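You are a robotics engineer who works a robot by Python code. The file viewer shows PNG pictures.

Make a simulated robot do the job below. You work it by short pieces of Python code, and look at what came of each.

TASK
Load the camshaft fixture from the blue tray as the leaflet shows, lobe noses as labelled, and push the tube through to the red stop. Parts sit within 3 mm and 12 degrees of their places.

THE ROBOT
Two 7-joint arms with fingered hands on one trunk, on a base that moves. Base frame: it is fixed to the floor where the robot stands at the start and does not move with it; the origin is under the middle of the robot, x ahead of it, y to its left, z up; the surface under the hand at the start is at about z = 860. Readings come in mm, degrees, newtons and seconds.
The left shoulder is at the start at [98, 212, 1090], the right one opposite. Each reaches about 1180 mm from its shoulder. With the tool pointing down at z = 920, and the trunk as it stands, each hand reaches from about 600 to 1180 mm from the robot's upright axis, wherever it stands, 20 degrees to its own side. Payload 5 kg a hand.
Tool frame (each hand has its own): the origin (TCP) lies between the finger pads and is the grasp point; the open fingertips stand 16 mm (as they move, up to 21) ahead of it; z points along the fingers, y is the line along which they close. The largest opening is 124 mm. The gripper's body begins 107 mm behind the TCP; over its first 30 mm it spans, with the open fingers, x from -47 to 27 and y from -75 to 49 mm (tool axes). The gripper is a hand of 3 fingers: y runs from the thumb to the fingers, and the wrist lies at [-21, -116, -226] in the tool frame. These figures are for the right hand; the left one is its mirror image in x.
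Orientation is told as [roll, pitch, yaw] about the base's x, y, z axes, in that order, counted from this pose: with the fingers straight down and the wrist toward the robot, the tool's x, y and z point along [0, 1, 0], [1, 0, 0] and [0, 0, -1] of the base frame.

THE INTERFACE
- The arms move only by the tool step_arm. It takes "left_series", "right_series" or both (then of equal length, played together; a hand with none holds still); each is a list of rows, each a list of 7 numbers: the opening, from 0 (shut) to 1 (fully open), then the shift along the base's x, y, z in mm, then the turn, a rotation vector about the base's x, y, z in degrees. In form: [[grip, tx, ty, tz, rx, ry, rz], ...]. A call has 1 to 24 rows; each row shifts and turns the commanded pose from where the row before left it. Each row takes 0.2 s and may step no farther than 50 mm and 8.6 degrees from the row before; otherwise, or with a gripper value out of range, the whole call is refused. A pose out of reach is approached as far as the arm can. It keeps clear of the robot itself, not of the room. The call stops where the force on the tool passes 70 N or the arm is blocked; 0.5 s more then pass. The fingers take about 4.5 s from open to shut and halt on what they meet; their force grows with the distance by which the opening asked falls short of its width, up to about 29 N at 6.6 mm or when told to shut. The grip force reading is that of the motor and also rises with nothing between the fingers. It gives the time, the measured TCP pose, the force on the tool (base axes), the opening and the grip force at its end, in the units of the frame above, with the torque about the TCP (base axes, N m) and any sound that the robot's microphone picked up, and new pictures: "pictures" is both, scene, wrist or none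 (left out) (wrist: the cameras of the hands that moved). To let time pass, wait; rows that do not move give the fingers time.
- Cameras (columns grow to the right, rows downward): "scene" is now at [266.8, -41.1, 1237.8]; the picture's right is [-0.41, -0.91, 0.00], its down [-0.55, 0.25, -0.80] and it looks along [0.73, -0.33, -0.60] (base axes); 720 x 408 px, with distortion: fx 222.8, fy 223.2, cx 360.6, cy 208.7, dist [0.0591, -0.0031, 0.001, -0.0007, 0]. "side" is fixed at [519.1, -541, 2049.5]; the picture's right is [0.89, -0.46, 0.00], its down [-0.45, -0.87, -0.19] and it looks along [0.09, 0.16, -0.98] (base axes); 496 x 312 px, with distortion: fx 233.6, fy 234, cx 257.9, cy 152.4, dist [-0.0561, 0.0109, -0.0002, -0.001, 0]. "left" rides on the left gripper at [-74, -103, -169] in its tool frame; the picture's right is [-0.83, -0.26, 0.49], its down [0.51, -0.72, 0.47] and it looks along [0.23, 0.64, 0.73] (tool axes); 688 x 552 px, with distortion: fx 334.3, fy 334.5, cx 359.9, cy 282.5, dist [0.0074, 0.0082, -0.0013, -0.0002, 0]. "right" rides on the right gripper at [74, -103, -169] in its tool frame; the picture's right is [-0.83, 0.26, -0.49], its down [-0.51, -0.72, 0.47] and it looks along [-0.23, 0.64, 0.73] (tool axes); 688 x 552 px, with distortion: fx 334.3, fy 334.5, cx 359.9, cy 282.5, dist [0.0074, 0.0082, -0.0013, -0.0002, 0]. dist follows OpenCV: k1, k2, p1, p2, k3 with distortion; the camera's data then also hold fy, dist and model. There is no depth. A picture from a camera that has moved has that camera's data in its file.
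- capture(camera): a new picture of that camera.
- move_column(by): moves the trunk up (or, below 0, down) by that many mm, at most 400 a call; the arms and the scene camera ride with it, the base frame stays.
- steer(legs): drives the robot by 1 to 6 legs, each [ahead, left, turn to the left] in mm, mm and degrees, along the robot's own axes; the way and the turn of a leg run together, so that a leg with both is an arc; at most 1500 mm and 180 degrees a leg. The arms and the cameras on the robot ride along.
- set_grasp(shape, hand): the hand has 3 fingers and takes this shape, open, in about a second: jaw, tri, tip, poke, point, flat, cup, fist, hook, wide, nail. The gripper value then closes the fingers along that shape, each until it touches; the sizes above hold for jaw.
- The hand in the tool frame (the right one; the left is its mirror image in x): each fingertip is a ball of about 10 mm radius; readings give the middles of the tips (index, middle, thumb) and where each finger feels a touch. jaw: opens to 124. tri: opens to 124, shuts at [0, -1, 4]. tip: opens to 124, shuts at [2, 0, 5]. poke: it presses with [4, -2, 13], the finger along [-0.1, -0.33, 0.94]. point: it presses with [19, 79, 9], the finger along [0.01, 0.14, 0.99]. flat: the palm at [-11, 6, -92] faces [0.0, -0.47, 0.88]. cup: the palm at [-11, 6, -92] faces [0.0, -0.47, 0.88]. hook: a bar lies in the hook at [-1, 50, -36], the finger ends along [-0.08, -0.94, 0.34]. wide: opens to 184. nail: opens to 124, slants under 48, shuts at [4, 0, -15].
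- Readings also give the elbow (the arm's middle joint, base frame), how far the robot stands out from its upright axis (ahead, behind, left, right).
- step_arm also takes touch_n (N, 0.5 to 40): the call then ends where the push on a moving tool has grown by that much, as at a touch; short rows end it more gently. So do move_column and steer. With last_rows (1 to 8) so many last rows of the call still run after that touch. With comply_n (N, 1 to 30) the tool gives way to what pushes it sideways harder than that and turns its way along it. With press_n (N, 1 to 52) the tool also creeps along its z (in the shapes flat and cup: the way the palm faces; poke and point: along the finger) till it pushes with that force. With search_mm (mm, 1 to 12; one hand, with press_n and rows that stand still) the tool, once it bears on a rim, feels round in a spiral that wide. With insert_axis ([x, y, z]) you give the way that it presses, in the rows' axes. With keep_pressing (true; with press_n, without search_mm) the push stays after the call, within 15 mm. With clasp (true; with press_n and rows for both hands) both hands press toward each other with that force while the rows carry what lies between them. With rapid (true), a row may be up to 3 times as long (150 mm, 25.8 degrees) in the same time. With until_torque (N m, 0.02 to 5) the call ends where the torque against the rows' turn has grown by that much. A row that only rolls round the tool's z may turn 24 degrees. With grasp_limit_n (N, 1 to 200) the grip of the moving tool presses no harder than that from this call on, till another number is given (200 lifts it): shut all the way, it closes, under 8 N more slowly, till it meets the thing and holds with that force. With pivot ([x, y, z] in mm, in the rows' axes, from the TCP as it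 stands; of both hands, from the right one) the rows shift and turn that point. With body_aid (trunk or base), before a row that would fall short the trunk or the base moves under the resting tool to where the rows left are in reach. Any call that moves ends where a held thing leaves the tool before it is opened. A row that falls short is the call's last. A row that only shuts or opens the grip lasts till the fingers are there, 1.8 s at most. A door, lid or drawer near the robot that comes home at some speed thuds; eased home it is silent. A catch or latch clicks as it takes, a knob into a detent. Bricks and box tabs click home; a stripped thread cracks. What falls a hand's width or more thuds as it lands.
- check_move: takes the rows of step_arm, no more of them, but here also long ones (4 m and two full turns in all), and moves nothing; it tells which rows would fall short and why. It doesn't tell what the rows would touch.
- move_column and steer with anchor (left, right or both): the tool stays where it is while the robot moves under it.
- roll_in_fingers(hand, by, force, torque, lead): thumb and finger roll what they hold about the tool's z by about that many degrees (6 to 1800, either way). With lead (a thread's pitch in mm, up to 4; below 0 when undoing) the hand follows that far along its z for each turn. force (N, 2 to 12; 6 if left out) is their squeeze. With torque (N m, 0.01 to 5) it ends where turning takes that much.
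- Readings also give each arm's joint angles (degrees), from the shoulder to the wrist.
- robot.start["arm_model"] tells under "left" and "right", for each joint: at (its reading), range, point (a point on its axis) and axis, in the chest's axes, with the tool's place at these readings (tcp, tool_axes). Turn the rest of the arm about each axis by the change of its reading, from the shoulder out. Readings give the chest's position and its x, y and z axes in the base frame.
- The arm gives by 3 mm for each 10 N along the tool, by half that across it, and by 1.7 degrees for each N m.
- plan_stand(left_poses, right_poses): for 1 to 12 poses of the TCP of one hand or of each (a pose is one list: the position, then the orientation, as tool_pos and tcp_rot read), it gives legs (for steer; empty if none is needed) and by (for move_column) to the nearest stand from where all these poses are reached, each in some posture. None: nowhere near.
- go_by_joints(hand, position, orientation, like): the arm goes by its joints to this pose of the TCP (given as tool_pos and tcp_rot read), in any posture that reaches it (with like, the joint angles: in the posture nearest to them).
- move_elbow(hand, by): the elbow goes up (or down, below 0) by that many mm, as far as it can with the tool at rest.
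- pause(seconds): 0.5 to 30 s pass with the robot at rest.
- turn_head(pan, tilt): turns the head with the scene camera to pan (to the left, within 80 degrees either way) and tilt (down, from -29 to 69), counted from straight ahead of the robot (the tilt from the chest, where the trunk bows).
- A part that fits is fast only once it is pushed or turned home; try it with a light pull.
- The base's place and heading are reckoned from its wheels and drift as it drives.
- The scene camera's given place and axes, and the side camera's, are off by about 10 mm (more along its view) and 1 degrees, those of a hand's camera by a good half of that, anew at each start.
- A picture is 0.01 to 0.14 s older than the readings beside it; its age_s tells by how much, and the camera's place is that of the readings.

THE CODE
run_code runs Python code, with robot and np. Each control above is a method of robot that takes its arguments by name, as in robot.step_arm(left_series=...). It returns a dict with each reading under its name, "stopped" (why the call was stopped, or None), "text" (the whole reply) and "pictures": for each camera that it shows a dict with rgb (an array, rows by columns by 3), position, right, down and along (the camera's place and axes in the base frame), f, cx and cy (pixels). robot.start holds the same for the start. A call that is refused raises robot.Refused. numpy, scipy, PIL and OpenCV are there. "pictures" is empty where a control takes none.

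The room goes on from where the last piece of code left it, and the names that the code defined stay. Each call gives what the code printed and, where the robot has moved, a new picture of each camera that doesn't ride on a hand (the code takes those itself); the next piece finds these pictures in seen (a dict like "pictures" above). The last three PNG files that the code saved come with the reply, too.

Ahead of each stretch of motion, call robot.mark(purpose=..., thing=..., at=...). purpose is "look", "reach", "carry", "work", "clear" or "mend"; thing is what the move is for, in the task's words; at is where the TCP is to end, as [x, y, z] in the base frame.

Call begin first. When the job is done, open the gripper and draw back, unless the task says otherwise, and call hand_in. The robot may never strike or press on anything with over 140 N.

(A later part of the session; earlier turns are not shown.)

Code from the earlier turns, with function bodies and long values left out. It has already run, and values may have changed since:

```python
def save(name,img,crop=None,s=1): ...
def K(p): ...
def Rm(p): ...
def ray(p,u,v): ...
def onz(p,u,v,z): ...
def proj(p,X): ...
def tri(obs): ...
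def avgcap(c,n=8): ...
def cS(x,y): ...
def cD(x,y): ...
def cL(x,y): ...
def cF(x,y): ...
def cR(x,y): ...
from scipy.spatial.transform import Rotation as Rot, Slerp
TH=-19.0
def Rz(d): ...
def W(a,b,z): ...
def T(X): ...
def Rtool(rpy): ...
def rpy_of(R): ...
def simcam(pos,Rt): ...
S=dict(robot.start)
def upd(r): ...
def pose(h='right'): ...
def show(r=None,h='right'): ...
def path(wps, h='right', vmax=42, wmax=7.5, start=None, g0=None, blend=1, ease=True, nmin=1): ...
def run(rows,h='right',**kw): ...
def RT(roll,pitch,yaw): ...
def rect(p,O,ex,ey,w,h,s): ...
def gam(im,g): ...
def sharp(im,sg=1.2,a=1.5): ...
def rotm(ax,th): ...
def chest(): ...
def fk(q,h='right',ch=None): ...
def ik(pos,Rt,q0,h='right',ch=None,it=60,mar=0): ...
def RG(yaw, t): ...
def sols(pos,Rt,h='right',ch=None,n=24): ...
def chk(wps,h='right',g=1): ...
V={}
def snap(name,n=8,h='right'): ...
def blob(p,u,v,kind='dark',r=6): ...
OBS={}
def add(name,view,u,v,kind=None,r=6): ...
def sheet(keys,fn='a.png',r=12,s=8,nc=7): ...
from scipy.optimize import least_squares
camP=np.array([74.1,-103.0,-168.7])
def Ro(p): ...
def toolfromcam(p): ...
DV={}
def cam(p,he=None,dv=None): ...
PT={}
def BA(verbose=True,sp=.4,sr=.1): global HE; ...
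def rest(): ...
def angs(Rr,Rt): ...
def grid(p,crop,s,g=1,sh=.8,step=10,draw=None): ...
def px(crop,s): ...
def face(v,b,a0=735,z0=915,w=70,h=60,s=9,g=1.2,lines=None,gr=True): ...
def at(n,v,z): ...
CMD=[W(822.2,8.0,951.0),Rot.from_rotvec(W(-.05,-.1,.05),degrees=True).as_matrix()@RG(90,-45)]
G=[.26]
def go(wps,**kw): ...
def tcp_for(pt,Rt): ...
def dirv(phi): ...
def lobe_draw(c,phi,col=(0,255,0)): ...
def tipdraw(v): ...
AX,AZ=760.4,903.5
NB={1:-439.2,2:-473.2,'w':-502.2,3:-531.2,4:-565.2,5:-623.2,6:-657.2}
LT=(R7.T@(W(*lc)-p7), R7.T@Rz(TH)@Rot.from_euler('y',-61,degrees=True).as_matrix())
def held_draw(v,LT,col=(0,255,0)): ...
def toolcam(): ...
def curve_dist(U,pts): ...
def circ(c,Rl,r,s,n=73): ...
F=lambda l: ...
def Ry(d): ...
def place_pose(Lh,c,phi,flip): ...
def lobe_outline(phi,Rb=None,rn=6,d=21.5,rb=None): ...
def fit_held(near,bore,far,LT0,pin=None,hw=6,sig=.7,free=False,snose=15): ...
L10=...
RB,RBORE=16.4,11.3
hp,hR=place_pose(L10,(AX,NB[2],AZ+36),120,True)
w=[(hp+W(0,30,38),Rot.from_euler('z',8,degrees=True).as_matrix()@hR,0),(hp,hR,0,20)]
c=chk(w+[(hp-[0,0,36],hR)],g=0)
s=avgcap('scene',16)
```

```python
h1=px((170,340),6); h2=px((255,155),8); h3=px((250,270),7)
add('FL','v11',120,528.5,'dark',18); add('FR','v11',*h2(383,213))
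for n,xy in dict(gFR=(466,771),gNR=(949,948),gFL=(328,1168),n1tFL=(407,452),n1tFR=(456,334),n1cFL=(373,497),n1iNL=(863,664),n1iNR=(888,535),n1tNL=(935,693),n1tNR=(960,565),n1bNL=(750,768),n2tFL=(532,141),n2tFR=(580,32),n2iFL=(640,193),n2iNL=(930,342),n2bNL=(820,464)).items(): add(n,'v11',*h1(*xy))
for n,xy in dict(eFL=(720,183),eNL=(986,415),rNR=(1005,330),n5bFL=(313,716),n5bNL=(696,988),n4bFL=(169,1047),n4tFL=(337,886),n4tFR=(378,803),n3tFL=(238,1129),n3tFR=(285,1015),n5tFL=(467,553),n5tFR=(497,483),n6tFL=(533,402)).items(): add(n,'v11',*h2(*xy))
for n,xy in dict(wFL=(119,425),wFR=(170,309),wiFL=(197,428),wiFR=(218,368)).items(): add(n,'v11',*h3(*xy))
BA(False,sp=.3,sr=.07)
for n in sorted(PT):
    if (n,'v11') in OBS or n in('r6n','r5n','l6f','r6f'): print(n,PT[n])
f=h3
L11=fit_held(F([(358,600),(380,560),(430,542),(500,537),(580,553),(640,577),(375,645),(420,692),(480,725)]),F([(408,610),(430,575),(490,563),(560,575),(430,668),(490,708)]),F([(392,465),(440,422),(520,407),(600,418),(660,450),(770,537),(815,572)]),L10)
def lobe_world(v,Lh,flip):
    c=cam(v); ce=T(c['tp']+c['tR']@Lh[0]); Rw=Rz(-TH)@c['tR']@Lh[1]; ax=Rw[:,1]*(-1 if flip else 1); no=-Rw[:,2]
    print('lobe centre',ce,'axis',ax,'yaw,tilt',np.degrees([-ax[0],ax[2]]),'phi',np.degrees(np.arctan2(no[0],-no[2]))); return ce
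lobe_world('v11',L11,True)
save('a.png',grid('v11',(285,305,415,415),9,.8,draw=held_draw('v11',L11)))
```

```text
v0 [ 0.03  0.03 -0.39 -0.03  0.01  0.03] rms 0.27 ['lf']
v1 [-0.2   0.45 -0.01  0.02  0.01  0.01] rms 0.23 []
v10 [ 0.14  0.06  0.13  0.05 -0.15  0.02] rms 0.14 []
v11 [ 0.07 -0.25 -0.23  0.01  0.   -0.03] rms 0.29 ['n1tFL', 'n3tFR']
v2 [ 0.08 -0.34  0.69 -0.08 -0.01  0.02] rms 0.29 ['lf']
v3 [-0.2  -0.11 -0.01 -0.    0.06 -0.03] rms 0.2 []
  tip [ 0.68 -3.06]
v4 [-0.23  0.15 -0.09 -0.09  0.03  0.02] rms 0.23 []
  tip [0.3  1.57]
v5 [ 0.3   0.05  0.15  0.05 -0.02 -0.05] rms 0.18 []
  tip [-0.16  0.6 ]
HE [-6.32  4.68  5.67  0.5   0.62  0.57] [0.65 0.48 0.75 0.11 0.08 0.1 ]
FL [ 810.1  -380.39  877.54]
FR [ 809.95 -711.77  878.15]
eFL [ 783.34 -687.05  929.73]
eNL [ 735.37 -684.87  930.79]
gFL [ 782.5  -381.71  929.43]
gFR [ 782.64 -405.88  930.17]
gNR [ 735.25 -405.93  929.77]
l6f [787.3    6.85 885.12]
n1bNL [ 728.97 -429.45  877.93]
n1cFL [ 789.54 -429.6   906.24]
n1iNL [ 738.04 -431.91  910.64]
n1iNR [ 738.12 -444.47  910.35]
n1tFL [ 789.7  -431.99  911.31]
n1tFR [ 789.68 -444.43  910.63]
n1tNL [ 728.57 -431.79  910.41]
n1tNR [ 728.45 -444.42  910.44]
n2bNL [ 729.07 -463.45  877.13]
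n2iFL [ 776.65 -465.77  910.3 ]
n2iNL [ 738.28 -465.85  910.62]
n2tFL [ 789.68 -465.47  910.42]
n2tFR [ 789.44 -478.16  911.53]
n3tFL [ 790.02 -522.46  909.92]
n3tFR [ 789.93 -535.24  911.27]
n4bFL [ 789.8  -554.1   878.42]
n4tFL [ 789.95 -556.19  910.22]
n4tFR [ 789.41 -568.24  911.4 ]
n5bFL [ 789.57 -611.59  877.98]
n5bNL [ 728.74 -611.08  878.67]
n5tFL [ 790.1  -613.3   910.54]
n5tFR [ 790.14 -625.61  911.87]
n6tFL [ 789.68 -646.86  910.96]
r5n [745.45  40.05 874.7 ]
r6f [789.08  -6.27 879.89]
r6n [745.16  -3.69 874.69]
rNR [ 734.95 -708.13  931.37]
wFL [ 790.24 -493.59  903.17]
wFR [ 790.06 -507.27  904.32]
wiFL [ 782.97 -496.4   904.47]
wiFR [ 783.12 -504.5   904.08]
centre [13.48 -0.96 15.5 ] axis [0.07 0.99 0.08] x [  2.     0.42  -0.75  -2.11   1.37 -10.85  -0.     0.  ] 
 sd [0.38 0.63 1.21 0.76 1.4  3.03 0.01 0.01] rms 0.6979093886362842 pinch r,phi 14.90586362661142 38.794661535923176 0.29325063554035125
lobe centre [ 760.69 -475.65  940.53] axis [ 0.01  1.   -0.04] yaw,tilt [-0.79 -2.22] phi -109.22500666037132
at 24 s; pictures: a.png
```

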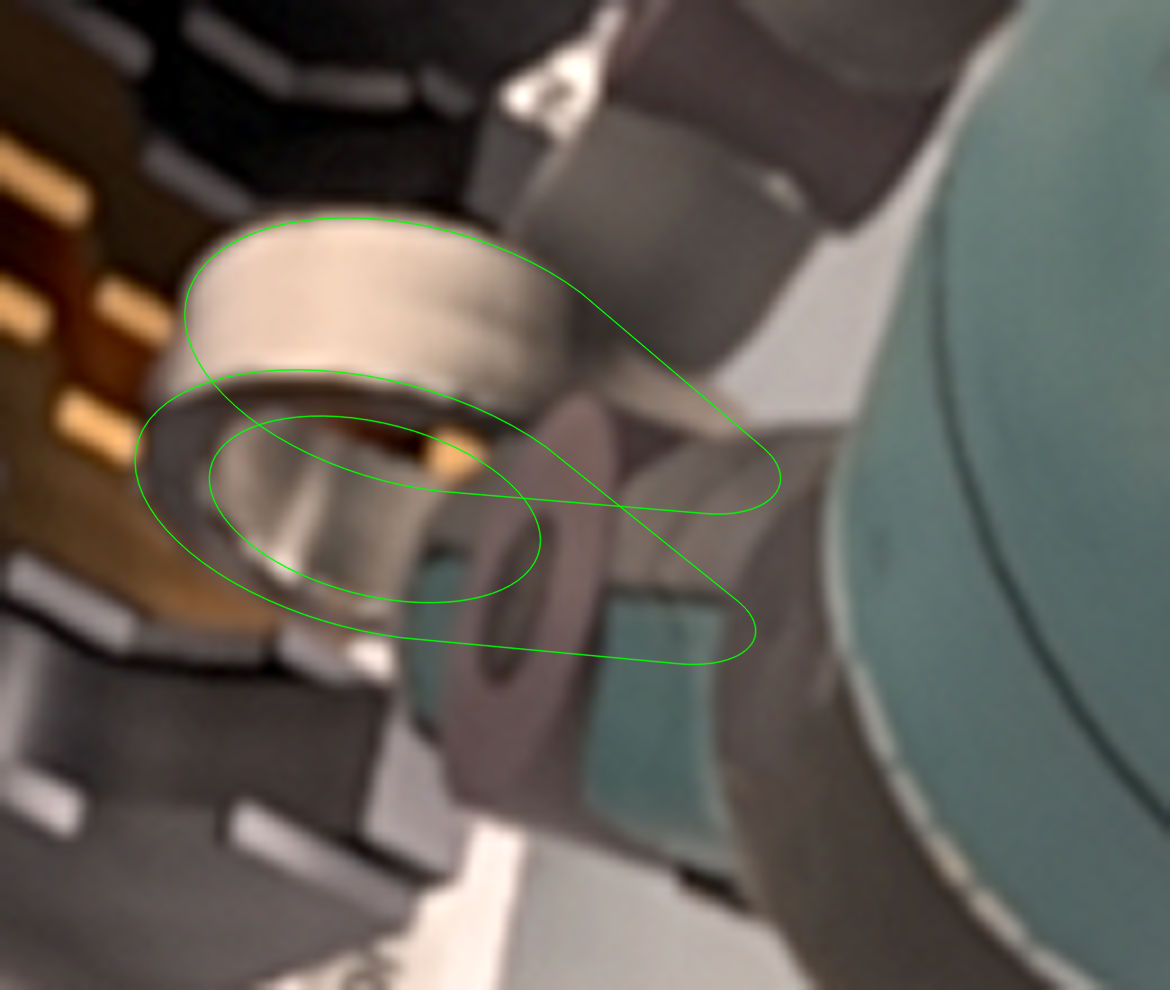

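```python
del OBS[('n1tFL','v11')],OBS[('n3tFR','v11')]
BA(False,sp=.6,sr=.1)
for n in ['FL','FR','NL','NR','gFL','gFR','gNR','n1tNL','n1tNR','n1tFR','n2tFL','n2iFL','n2iNL','n3tFL','n4tFL','n5tFL','n6tFL','n1cFL','wFL','wFR','r5n']: print(n,PT[n])
def fit_held(near,bore,far,LT0,pin=None,hw=6,sig=.7,free=False,snose=8,ch=.5):
    tc=toolcam()
    if pin is None: pin=(np.array(S['right_touch'][0])+S['right_touch'][2])/2
    def mk(x): return LT0[0]+x[:3],Rot.from_rotvec([x[3],0,x[4]],degrees=True).as_matrix()@LT0[1]@Ry(-x[5])
    def res(x):
        c,Rl=mk(x); r=[]; o,i=lobe_outline(0,RB+x[6],rb=RBORE+x[7]); o2,_=lobe_outline(0,RB+x[6]-ch,6-ch)
        for pts,cv,s in((near,o2,-hw),(bore,i,-hw),(far,o,hw-ch)):
            if len(pts): r.append(curve_dist(proj(tc,(cv+[0,s,0])@Rl.T+c),np.array(pts))/.5)
        r.append([((pin-c)@Rl[:,1])/sig,x[5]/snose]); r.append(x[6:]/(1 if free else .01)); return np.concatenate(r)
    s=least_squares(res,np.zeros(8),loss='soft_l1'); c,Rl=mk(s.x); pl=Rl.T@(pin-c)
    print('centre',c,'axis',Rl[:,1],'x',s.x,'\n sd',np.sqrt(np.diag(np.linalg.inv(s.jac.T@s.jac))),'rms',np.sqrt((s.fun**2).mean())*.5,'pinch r,phi',np.hypot(pl[0],pl[2]),np.degrees(np.arctan2(pl[0],-pl[2])),pl[1])
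    return c,Rl
L11=fit_held(F([(360,600),(380,560),(430,542),(500,537),(580,553),(640,577),(377,645),(420,690),(480,723)]),F([(408,610),(430,575),(490,563),(560,575),(430,668),(490,708)]),F([(392,465),(440,422),(520,407),(600,418),(770,537),(815,572)]),L10,free=True)
lobe_world('v11',L11,True)
save('a.png',grid('v11',(285,305,415,415),9,.8,draw=held_draw('v11',L11)))
```

```text
v0 [ 0.08 -0.03 -0.63 -0.03  0.01  0.05] rms 0.26 ['lf']
v1 [-0.32  0.5  -0.05  0.    0.01  0.01] rms 0.22 []
v10 [ 0.19  0.04  0.22  0.05 -0.17  0.03] rms 0.13 []
v11 [ 0.11 -0.48 -0.32  0.02  0.01 -0.06] rms 0.24 []
v2 [ 0.07 -0.26  0.94 -0.05 -0.    0.03] rms 0.27 ['lf']
v3 [-0.17 -0.09  0.03 -0.    0.07 -0.03] rms 0.19 []
  tip [ 0.51 -3.2 ]
v4 [-0.34  0.38 -0.27 -0.1   0.03  0.02] rms 0.21 []
  tip [0.13 1.43]
v5 [ 0.35 -0.    0.28  0.06 -0.03 -0.05] rms 0.17 []
  tip [-0.33  0.47]
HE [-6.39  4.65  5.65  0.51  0.6   0.53] [0.73 0.61 0.81 0.13 0.1  0.13]
FL [ 810.21 -380.63  877.3 ]
FR [ 809.68 -711.98  878.18]
NL [ 708.79 -380.61  876.07]
NR [ 707.97 -711.36  878.41]
gFL [ 782.61 -381.89  929.28]
gFR [ 782.74 -406.08  930.07]
gNR [ 735.3  -406.07  929.6 ]
n1tNL [ 728.59 -431.9   910.29]
n1tNR [ 728.45 -444.53  910.31]
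n1tFR [ 789.7  -444.6   910.54]
n2tFL [ 789.69 -465.65  910.35]
n2iFL [ 776.65 -465.94  910.2 ]
n2iNL [ 738.26 -465.98  910.49]
n3tFL [ 789.96 -522.65  909.85]
n4tFL [ 789.85 -556.39  910.17]
n5tFL [ 789.94 -613.51  910.51]
n6tFL [ 789.47 -647.06  910.95]
n1cFL [ 789.58 -429.75  906.14]
wFL [ 790.22 -493.79  903.09]
wFR [ 790.01 -507.46  904.24]
r5n [745.66  39.92 874.86]
centre [13.03 -1.04 15.35] axis [0.06 0.99 0.09] x [ 1.55  0.35 -0.9  -2.03  2.04 -8.19  0.22  0.7 ] 
 sd [0.99 0.88 1.71 1.4  1.37 3.14 0.67 0.67] rms 0.6442141717246986 pinch r,phi 14.511828627734058 37.15093384323466 0.5067282348386312
lobe centre [ 760.4  -475.72  940.65] axis [ 0.03  1.   -0.04] yaw,tilt [-1.5  -2.25] phi -111.80569321757653
at 24 s; pictures: a.png
```

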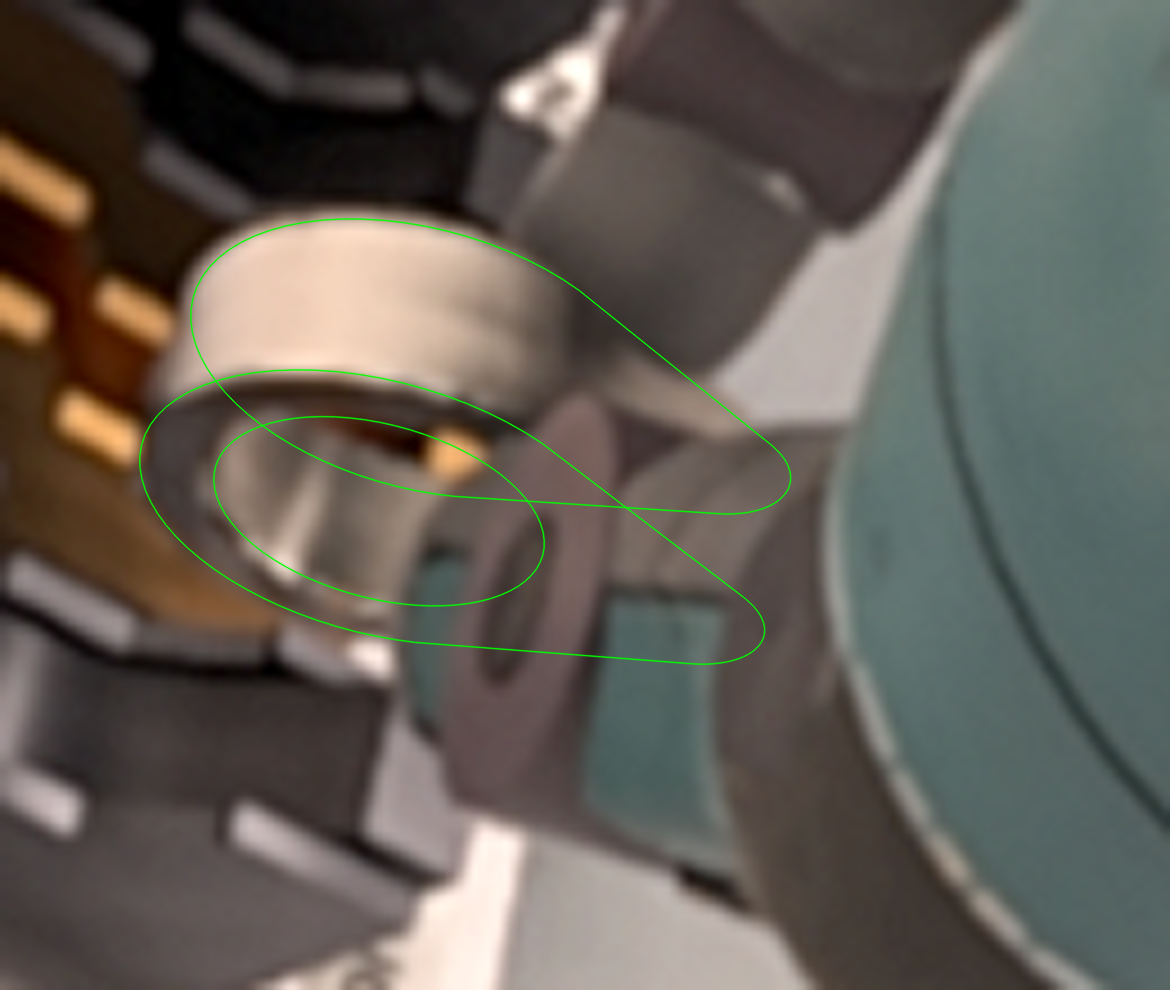

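```python
AX,AZ=759.2,906.5
NB={1:-438.7,2:-472.6,'w':-501.3,3:-529.8,4:-563.6,5:-620.8,6:-654.6}
Lh=(L11[0],L11[1]@Ry(-3))
tp,tR=place_pose(Lh,(AX,NB[2],AZ+14),120,True); print(T(tp),rpy_of(Rz(-TH)@tR),'cam',T(tp+tR@camP))
c=cam('v11'); CMD[0],CMD[1]=c['tp'],c['tR']
print(chk([(tp,tR),(tp-[0,0,14],tR)],g=0)['text'])
r=go([(tp,tR,0)],vmax=8,hold=2)
snap('v12')
save('a.png',grid('v12',(200,290,400,470),7,.6))
```

```text
[ 750.52 -471.57  938.67] [-14.7   -5.59 -91.92] cam [ 868.86 -358.91 1072.33]
every row is in reach
right fingertips at the last pose, as now bent (base frame): [[555.0, -703.0, 919.0], [566.0, -682.0, 995.0], [563.0, -678.0, 919.0]]
t 25.8 stop None | T [ 753.25 -470.29  938.6 ] rpyT [-14.3  -5.8 -91.9] | F(T) [ 0.38 -0.19 -0.9 ] M(T) [0.02 0.02 0.  ] open 8.4 gf 20.3
   q [13.0, 121.1, 4.9, 98.7, 88.5, -101.9, 120.5] tips [[3.4, 13.0, 5.0], [-12.5, -2.3, -70.7], [1.5, -13.1, 3.1]] elbow [ 416.   -511.53 1307.8 ]
    left_mean force [0.3, 0.24, 0.0]
    right_mean force [0.23, -0.16, -0.65]
    right_touch [[4.3, 7.3, 5.0], None, [3.8, -4.4, 2.9]]
    right joints allow a turn about the tool's z of [90.0, -190.0]
   rest [ 751.89 -470.91  938.48] err [ 1.36  0.66 -0.19] [ 0.01 -0.17  0.17]
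at 26 s; pictures: scene, side, a.png
```

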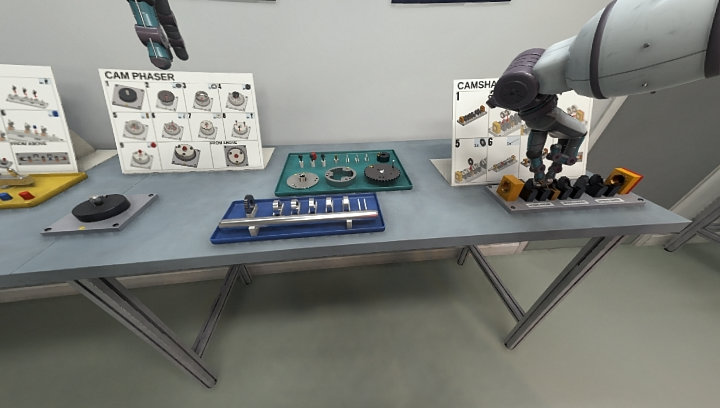

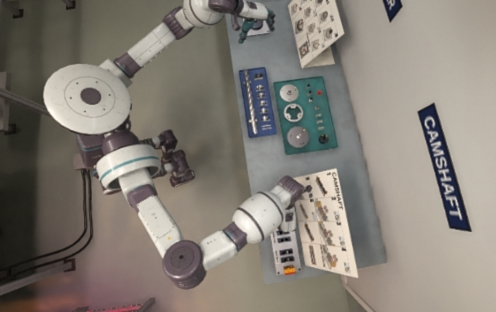

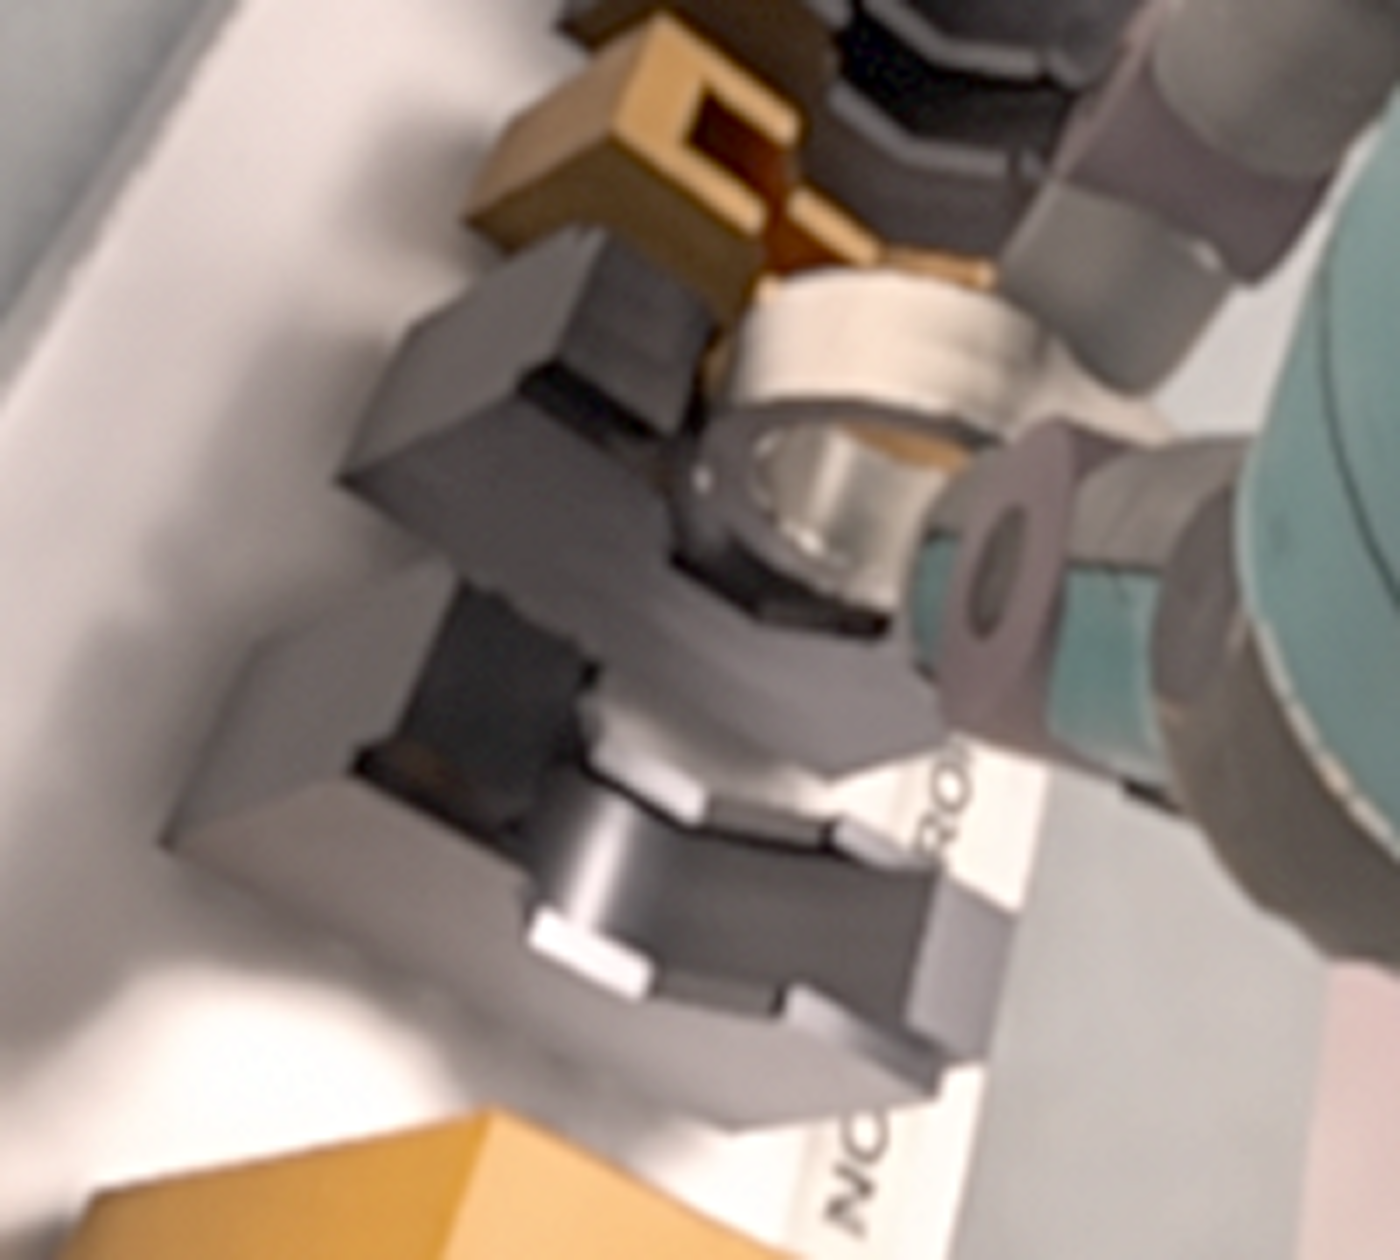

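```python
f=px((200,290),7)
for n,xy in dict(wFL=(605,130),wFR=(662,12),wiFL=(685,139),wiFR=(709,79),n2tFL=(552,361),n2tFR=(609,231),n2cFL=(514,388),n2iFL=(668,440),n2bNL=(832,784),n1cFL=(351,770),n1tFR=(463,579),n1iNR=(937,866),n1iNL=(908,1020),n1tNR=(1020,913),n1tNL=(988,1062),n1bNL=(730,1134),gFR=(490,1106)).items(): add(n,'v12',*f(*xy))
add('n2bFL','v12',*f(333,481)); add('n2bFL','v11',*h1(383,251)); add('n1bFL','v12',*f(159,844)); add('n1bFL','v11',*h1(242,567))
for n,rr in (('FR',5),('FL',20)):
    u=proj(cam('v12'),W(*PT[n]))[0]; print(u)
    if u[1]<535: add(n,'v12',*u,'dark',rr)
BA(False,sp=.6,sr=.1)
for n in ['FL','n1tNL','n1tNR','n1tFR','n2tFL','n2tFR','n2iFL','n2iNL','n2cFL']: print(n,PT[n])
L12=fit_held(F([(700,470),(725,420),(770,402),(840,399),(920,414),(985,440),(740,550),(800,588)]),F([(752,470),(775,433),(830,422),(900,435),(955,458),(775,520),(830,566)]),F([(742,330),(790,284),(870,268),(950,284),(1130,392),(1170,430)]),Lh)
lobe_world('v12',L12,True)
def nest_draw(b,hw=6.4,col=(255,0,0),top=3.6):
    out=[]
    for s in(-hw,hw):
        out.append((np.array([[AX+30.7,b+s,AZ+top],[AX+17.5,b+s,AZ+top],[AX+17.5,b+s,AZ-.8],[AX+13,b+s,AZ-.8],[AX+6,b+s,AZ-12.5],[AX-6,b+s,AZ-12.5],[AX-13,b+s,AZ-.8],[AX-30.7,b+s,AZ-.8]])@Rz(TH).T,col))
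    return out
save('a.png',grid('v12',(260,305,415,415),9,.6,draw=held_draw('v12',L12)+nest_draw(NB[2])))
```

```text
[323.7  160.57]
[128.32 502.31]
v0 [ 0.06 -0.06 -0.58 -0.04  0.01  0.05] rms 0.26 ['lf']
v1 [-0.3   0.28  0.07  0.    0.   -0.  ] rms 0.28 ['wFR', 'wiFL']
v10 [ 0.24  0.01  0.23  0.05 -0.17  0.04] rms 0.13 []
v11 [ 0.34 -0.85 -0.28  0.06  0.05 -0.04] rms 0.23 ['n2bNL']
v12 [-0.26  0.47 -0.24 -0.04 -0.06 -0.02] rms 0.27 ['n2iFL']
v2 [ 0.09 -0.32  1.04 -0.05  0.    0.04] rms 0.27 ['lf']
v3 [-0.18 -0.09  0.07 -0.    0.07 -0.02] rms 0.18 []
  tip [ 0.43 -3.48]
v4 [-0.33  0.35 -0.26 -0.09  0.03  0.02] rms 0.2 []
  tip [0.05 1.15]
v5 [ 0.35 -0.02  0.28  0.07 -0.03 -0.05] rms 0.17 []
  tip [-0.41  0.19]
HE [-6.59  4.59  5.77  0.51  0.59  0.53] [0.69 0.57 0.75 0.13 0.1  0.13]
FL [ 810.21 -380.81  877.17]
n1tNL [ 728.56 -432.18  910.33]
n1tNR [ 728.46 -444.83  910.39]
n1tFR [ 789.68 -444.81  910.43]
n2tFL [ 789.66 -465.83  909.93]
n2tFR [ 789.62 -478.66  910.98]
n2iFL [ 776.72 -466.15  909.61]
n2iNL [ 738.28 -466.25  910.3 ]
n2cFL [ 789.66 -463.84  905.56]
centre [13.23 -1.19 16.98] axis [0.04 0.99 0.13] x [ 0.2  -0.16  1.63  2.8   1.11  5.8  -0.    0.  ] 
 sd [0.42 0.74 1.49 0.89 1.36 3.12 0.01 0.01] rms 0.7276353846105632 pinch r,phi 16.146916133535406 34.2311300113682 0.5215659783462516
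lobe centre [ 760.03 -471.56  918.48] axis [0.03 1.   0.04] yaw,tilt [-1.6   2.42] phi -125.3078132619991
at 26 s; pictures: a.png
```

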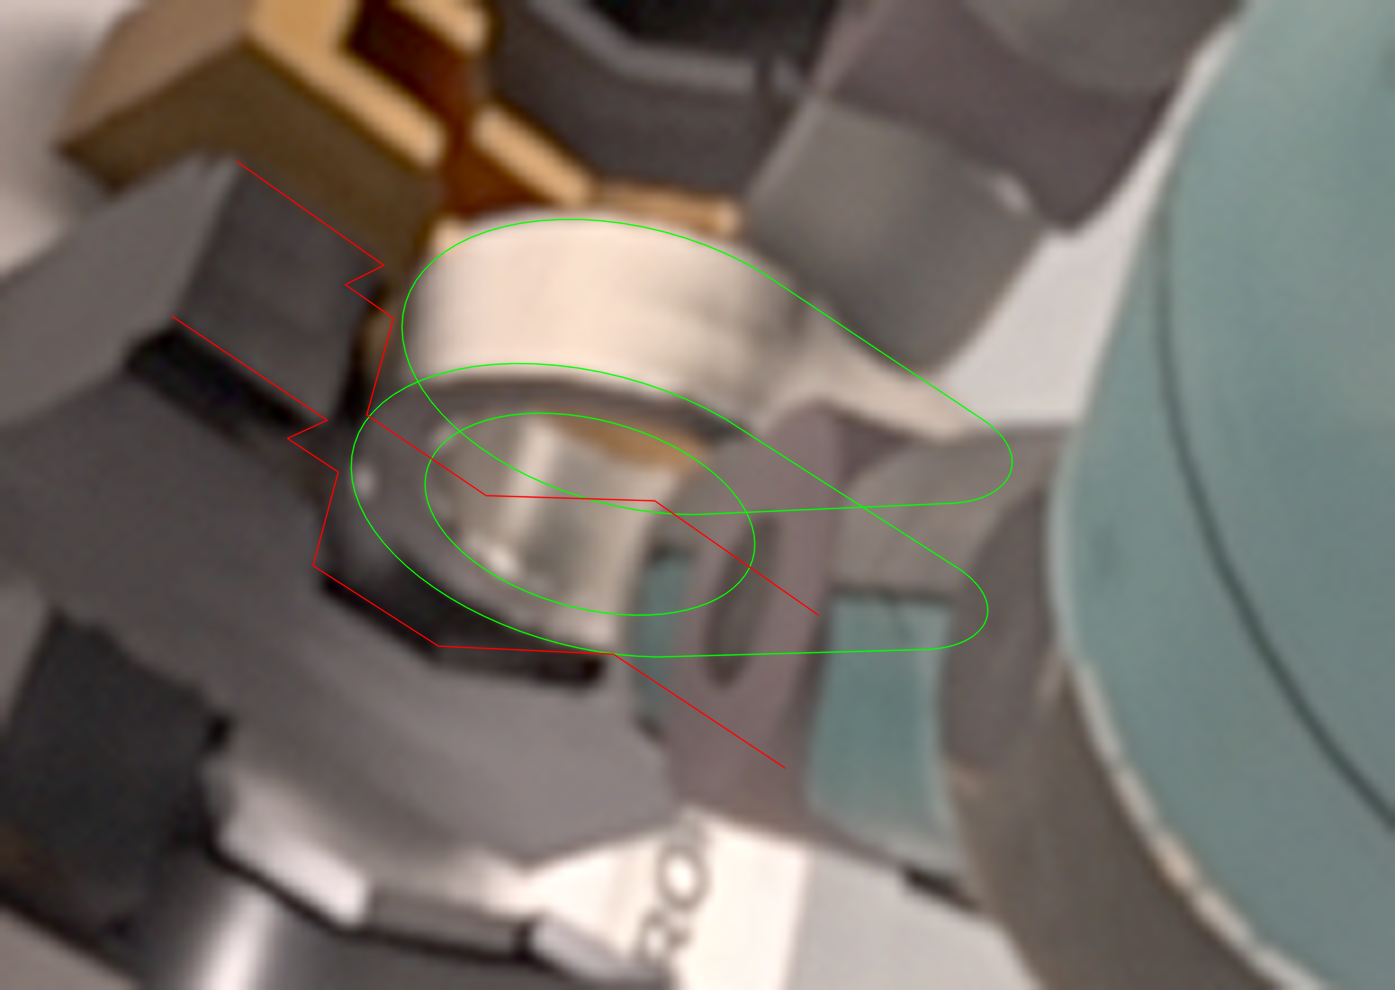

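```python
def rel(steps,g=None,**kw):
    # steps: list of (da,db,dz[,grip]) in the table frame
    rows=[[float(s[3] if len(s)>3 else (G[0] if g is None else g)),*map(float,W(*s[:3])),0,0,0] for s in steps]
    r=run(rows,**kw); G[0]=rows[-1][0]
    p,Rr=rest()
    if r['stopped']: CMD[0]=(p+pose()[0])/2
    else: CMD[0]=CMD[0]+np.sum([x[1:4] for x in rows],0)
    print('   rest',T(p),'cmd',T(CMD[0])); return r
r=rel([(-.6,-.7,-.3),(-.4,-.5,-.4),(0,0,-.7)]+[(0,0,-1)]*9+[(0,0,0)]*2,touch_n=2.0)
snap('v13')
save('a.png',grid('v13',(230,290,420,440),7,.6))
save('b.png',grid('v13',(260,305,415,415),9,.6,draw=held_draw('v13',L12)+nest_draw(NB[2])))
lobe_world('v13',L12,True)
```

```text
t 28.8 stop None | T [ 750.37 -469.91  928.3 ] rpyT [-14.3  -5.8 -91.9] | F(T) [1.48 0.3  1.2 ] M(T) [ 0.01  0.01 -0.03] open 8.3 gf 19.7
   q [13.0, 123.3, 2.0, 99.0, 90.3, -98.6, 121.0] tips [[3.6, 12.8, 5.0], [-12.5, -2.3, -70.7], [1.4, -12.6, 2.8]] elbow [ 418.85 -498.92 1319.  ]
    left_mean force [-0.2, 0.09, 0.16]
    right_mean force [1.0, -0.17, 0.74]
    right_touch [[3.6, 7.0, 4.7], None, [0.9, -4.7, 3.7]]
    right joints allow a turn about the tool's z of [90.0, -190.0]
   rest [ 751.41 -471.09  928.54] cmd [ 749.52 -472.77  928.27]
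lobe centre [ 759.97 -472.14  908.79] axis [0.03 1.   0.04] yaw,tilt [-1.68  2.32] phi -125.24137867208772
at 29 s; pictures: scene, side, a.png, b.png
```

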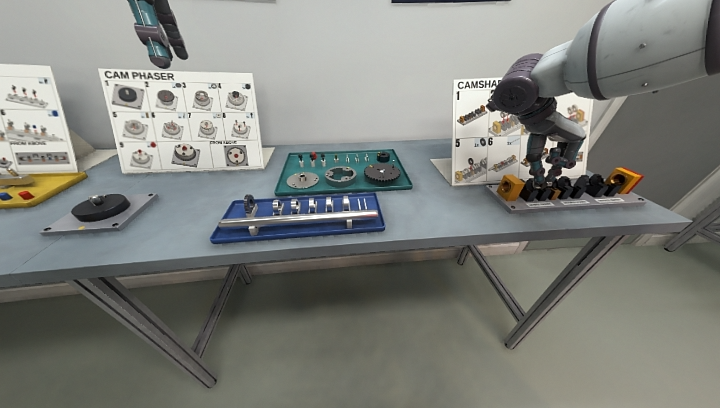

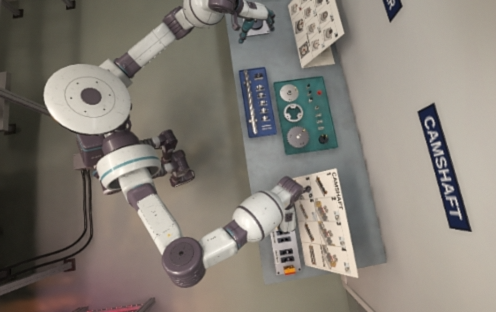

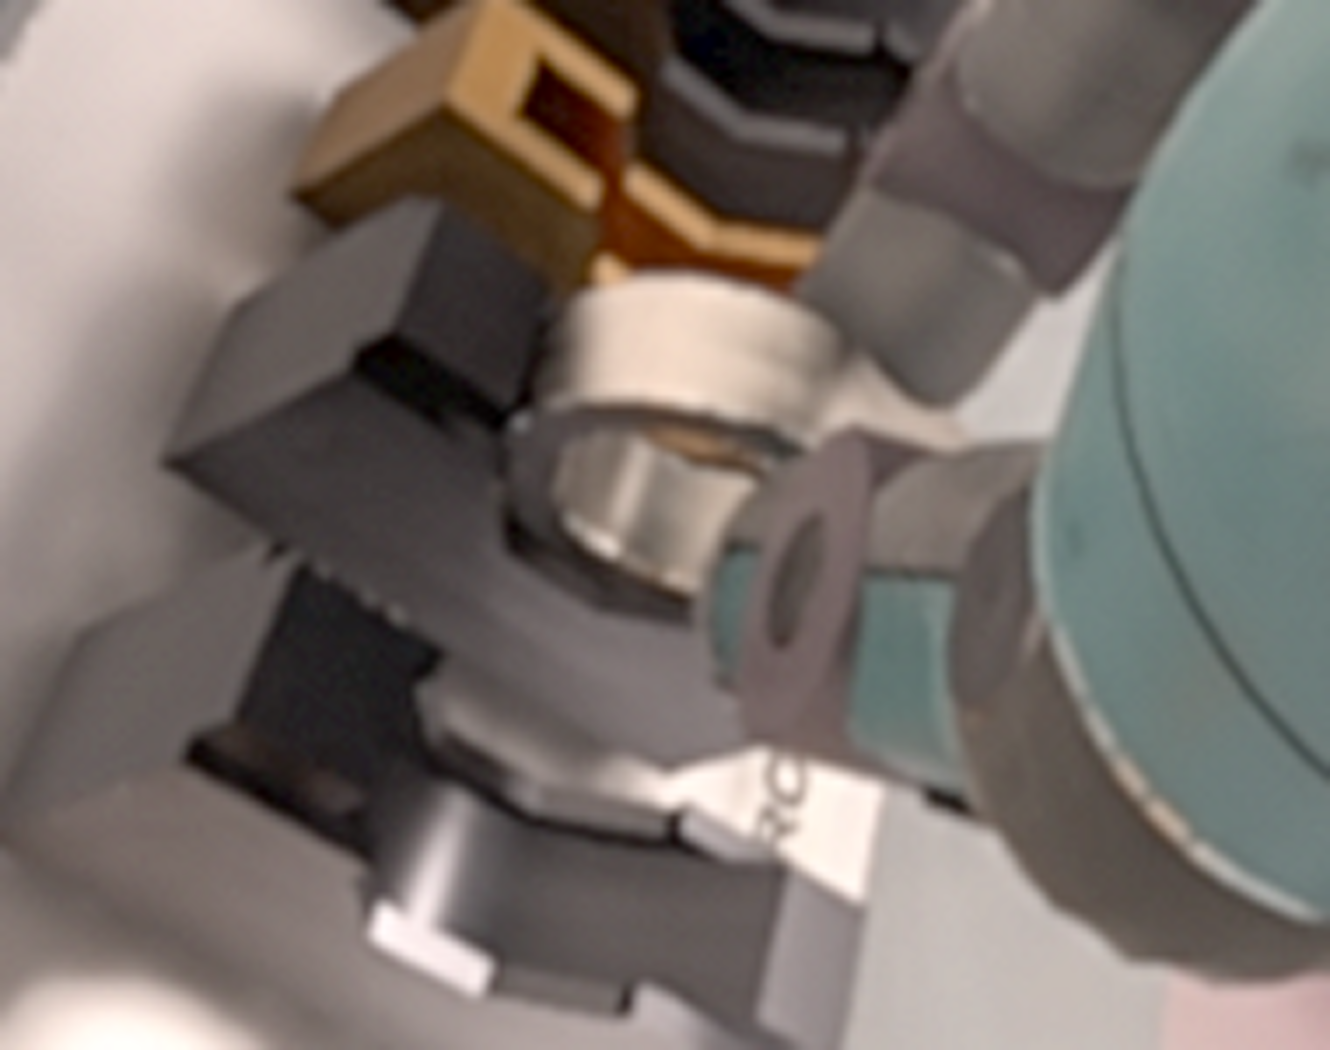

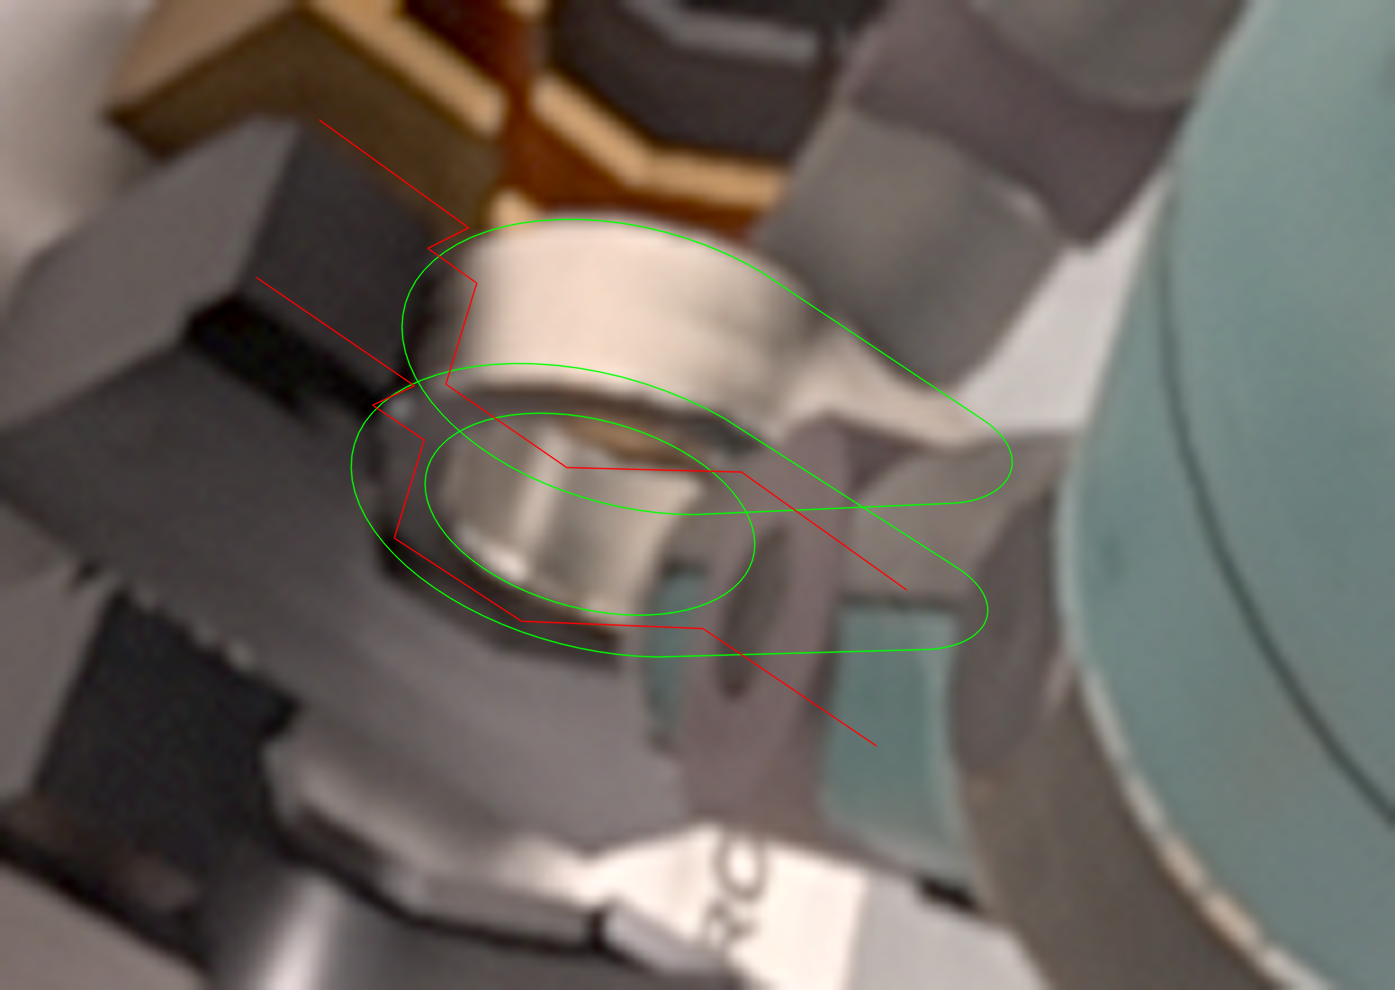

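```python
robot.mark(purpose='clear',thing='first cam lobe, now in its nest',at=(CMD[0]+W(0,8,40)).tolist())
r=rel([(0,0,0,.17),(0,0,0,.17),(0,0,6,.17),(0,2,16,.17),(0,6,18,.17)])
snap('v14')
save('a.png',grid('v14',(180,320,380,500),7,.6))
s=avgcap('scene',16); save('b.png',sharp(gam(s['rgb'],.7),1,.5),(490,150,590,215),12)
```

```text
t 31.1 stop None | T [ 750.22 -461.18  968.8 ] rpyT [-14.2  -5.9 -91.9] | F(T) [ 0.35 -0.09  0.1 ] M(T) [-0.02 -0.02 -0.04] open 22.5 gf 0.0
   q [15.6, 124.8, 2.7, 98.7, 91.9, -101.2, 119.4] tips [[2.0, 20.5, 4.9], [-13.5, -4.9, -57.2], [-0.7, -20.9, 2.3]] elbow [ 411.72 -497.25 1334.  ]
    right joints allow a turn about the tool's z of [90.0, -180.0]
   rest [ 750.75 -461.73  967.42] cmd [ 749.52 -464.77  968.27]
at 31 s; pictures: scene, side, a.png, b.png
```

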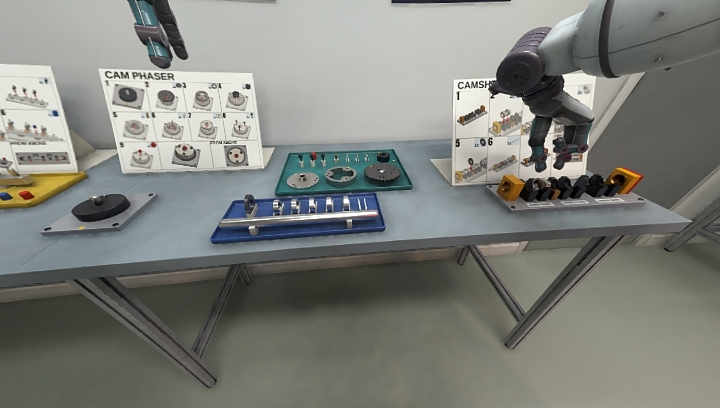

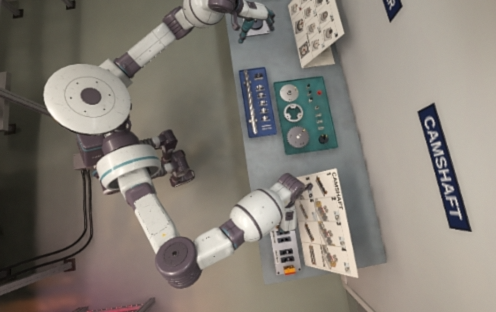

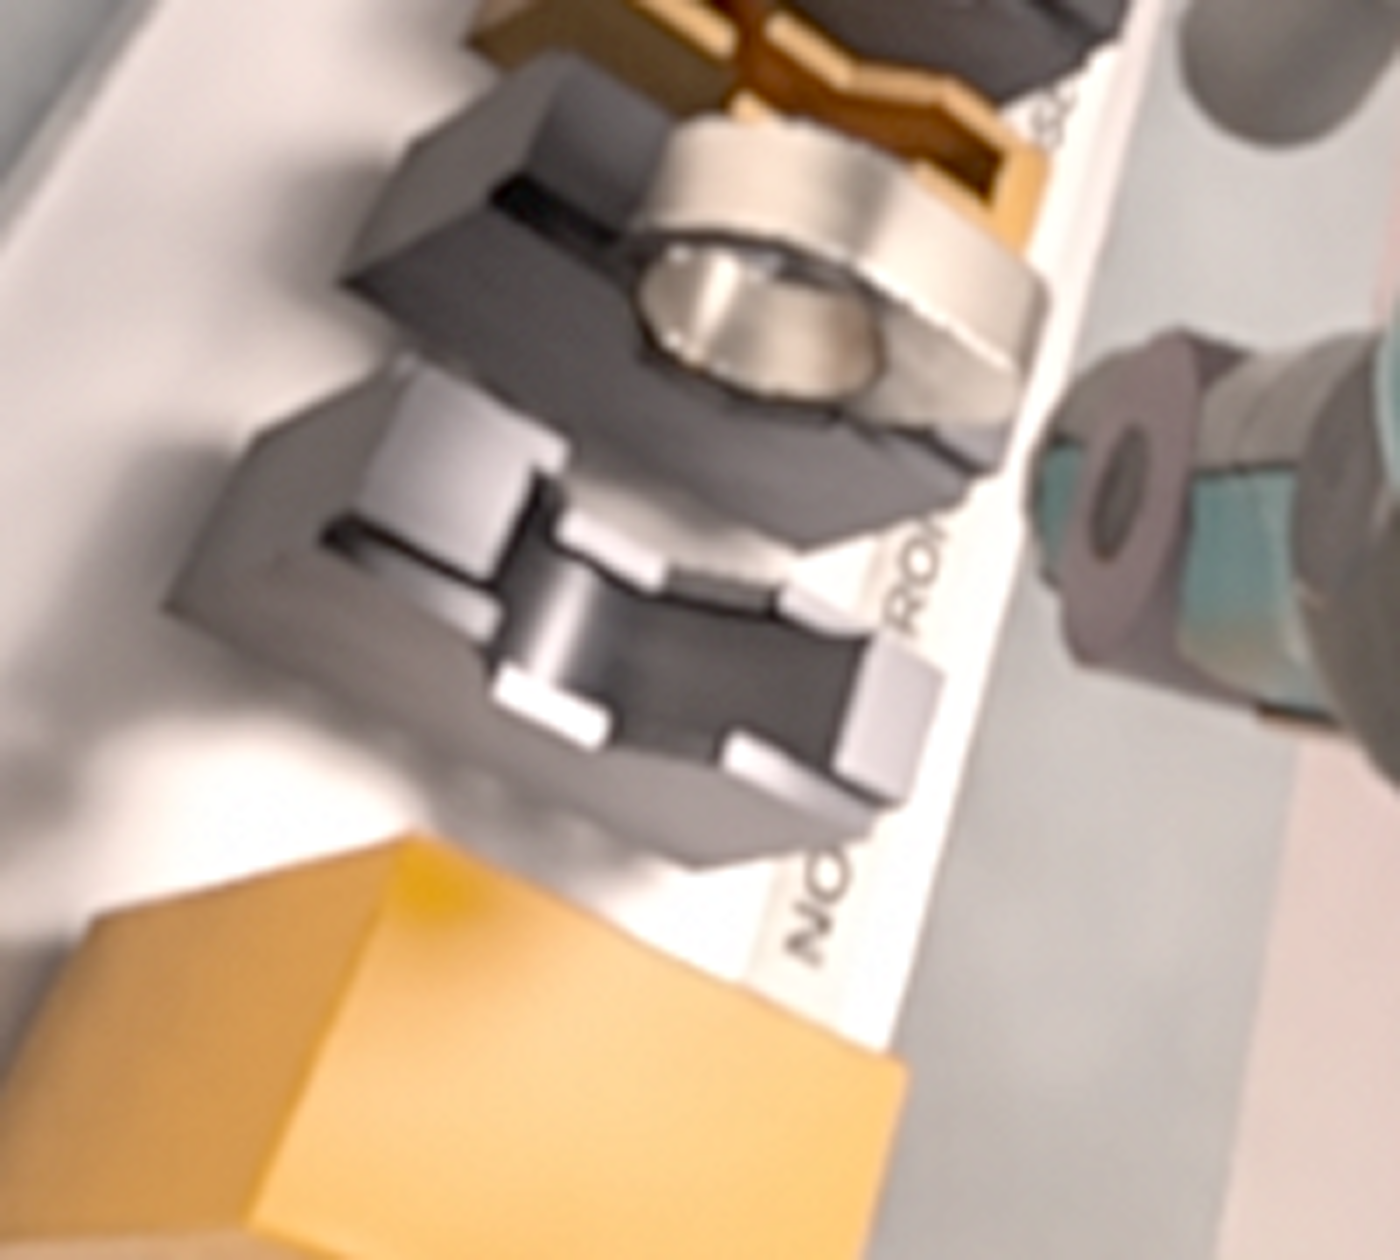

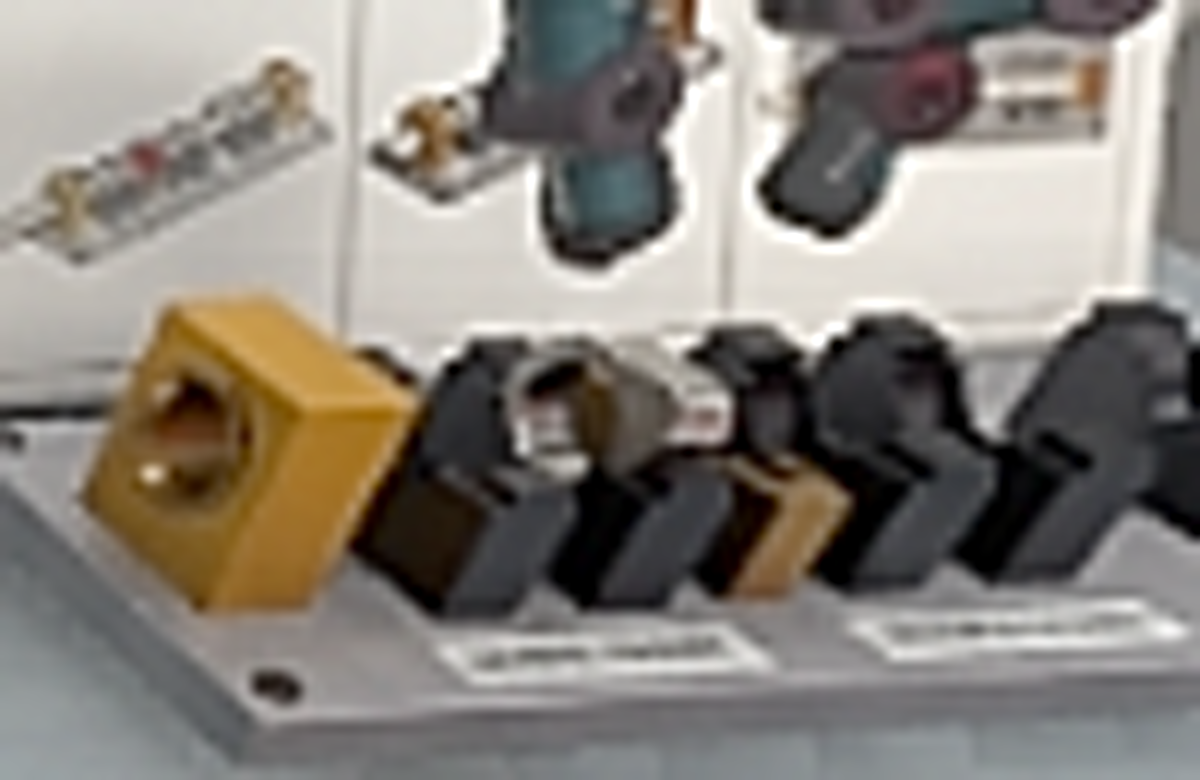

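```python
def reg(v,pts,f=None,sp=.8,sr=.12):
    # register one view against known marks
    for n,xy in pts.items(): add(n,v,*(f(*xy) if f else xy))
    ns=[n for (n,w) in OBS if w==v and n in PT]; X=np.array([W(*PT[n]) for n in ns]); U=np.array([OBS[(n,v)] for n in ns])
    s=least_squares(lambda x:np.r_[((proj(cam(V[v],None,x),X)-U)/.5).ravel(),x[:3]/sp,x[3:]/sr],np.zeros(6),loss='soft_l1'); DV[v]=s.x
    e=proj(cam(v),X)-U; print(v,'shift T',T(s.x[:3]),s.x[3:],'rms',np.sqrt((e**2).mean()).round(2),[ns[j] for j in range(len(ns)) if abs(e[j]).max()>1],'tcp',T(cam(v)['tp']))
f=px((180,320),7)
reg('v14',dict(n2bFL=(335,281),n2cFL=(487,202),n2bNL=(803,554),n1bFL=(160,605),n1cFL=(318,540),n1iNR=(870,632),n1iNL=(835,765),n1tNR=(946,675),n1tNL=(908,803),n1bNL=(695,872),gFR=(413,832),gNR=(910,1063),gFL=(246,1225)),f)
ls=[(x+[AX,0,AZ])[:,[0,2]] for x in lobe_outline(-120)]
save('a.png',np.hstack([face('v14',NB[2]+6,722,935,70,55,11,.6),face('v14',NB[2]+6,722,935,70,55,11,.6,lines=ls)]))
```

```text
v14 shift T [-0.81 -1.33  1.23] [ 0.02  0.05 -0.03] rms 0.27 [] tcp [ 749.93 -463.06  968.65]
at 31 s; pictures: a.png
```

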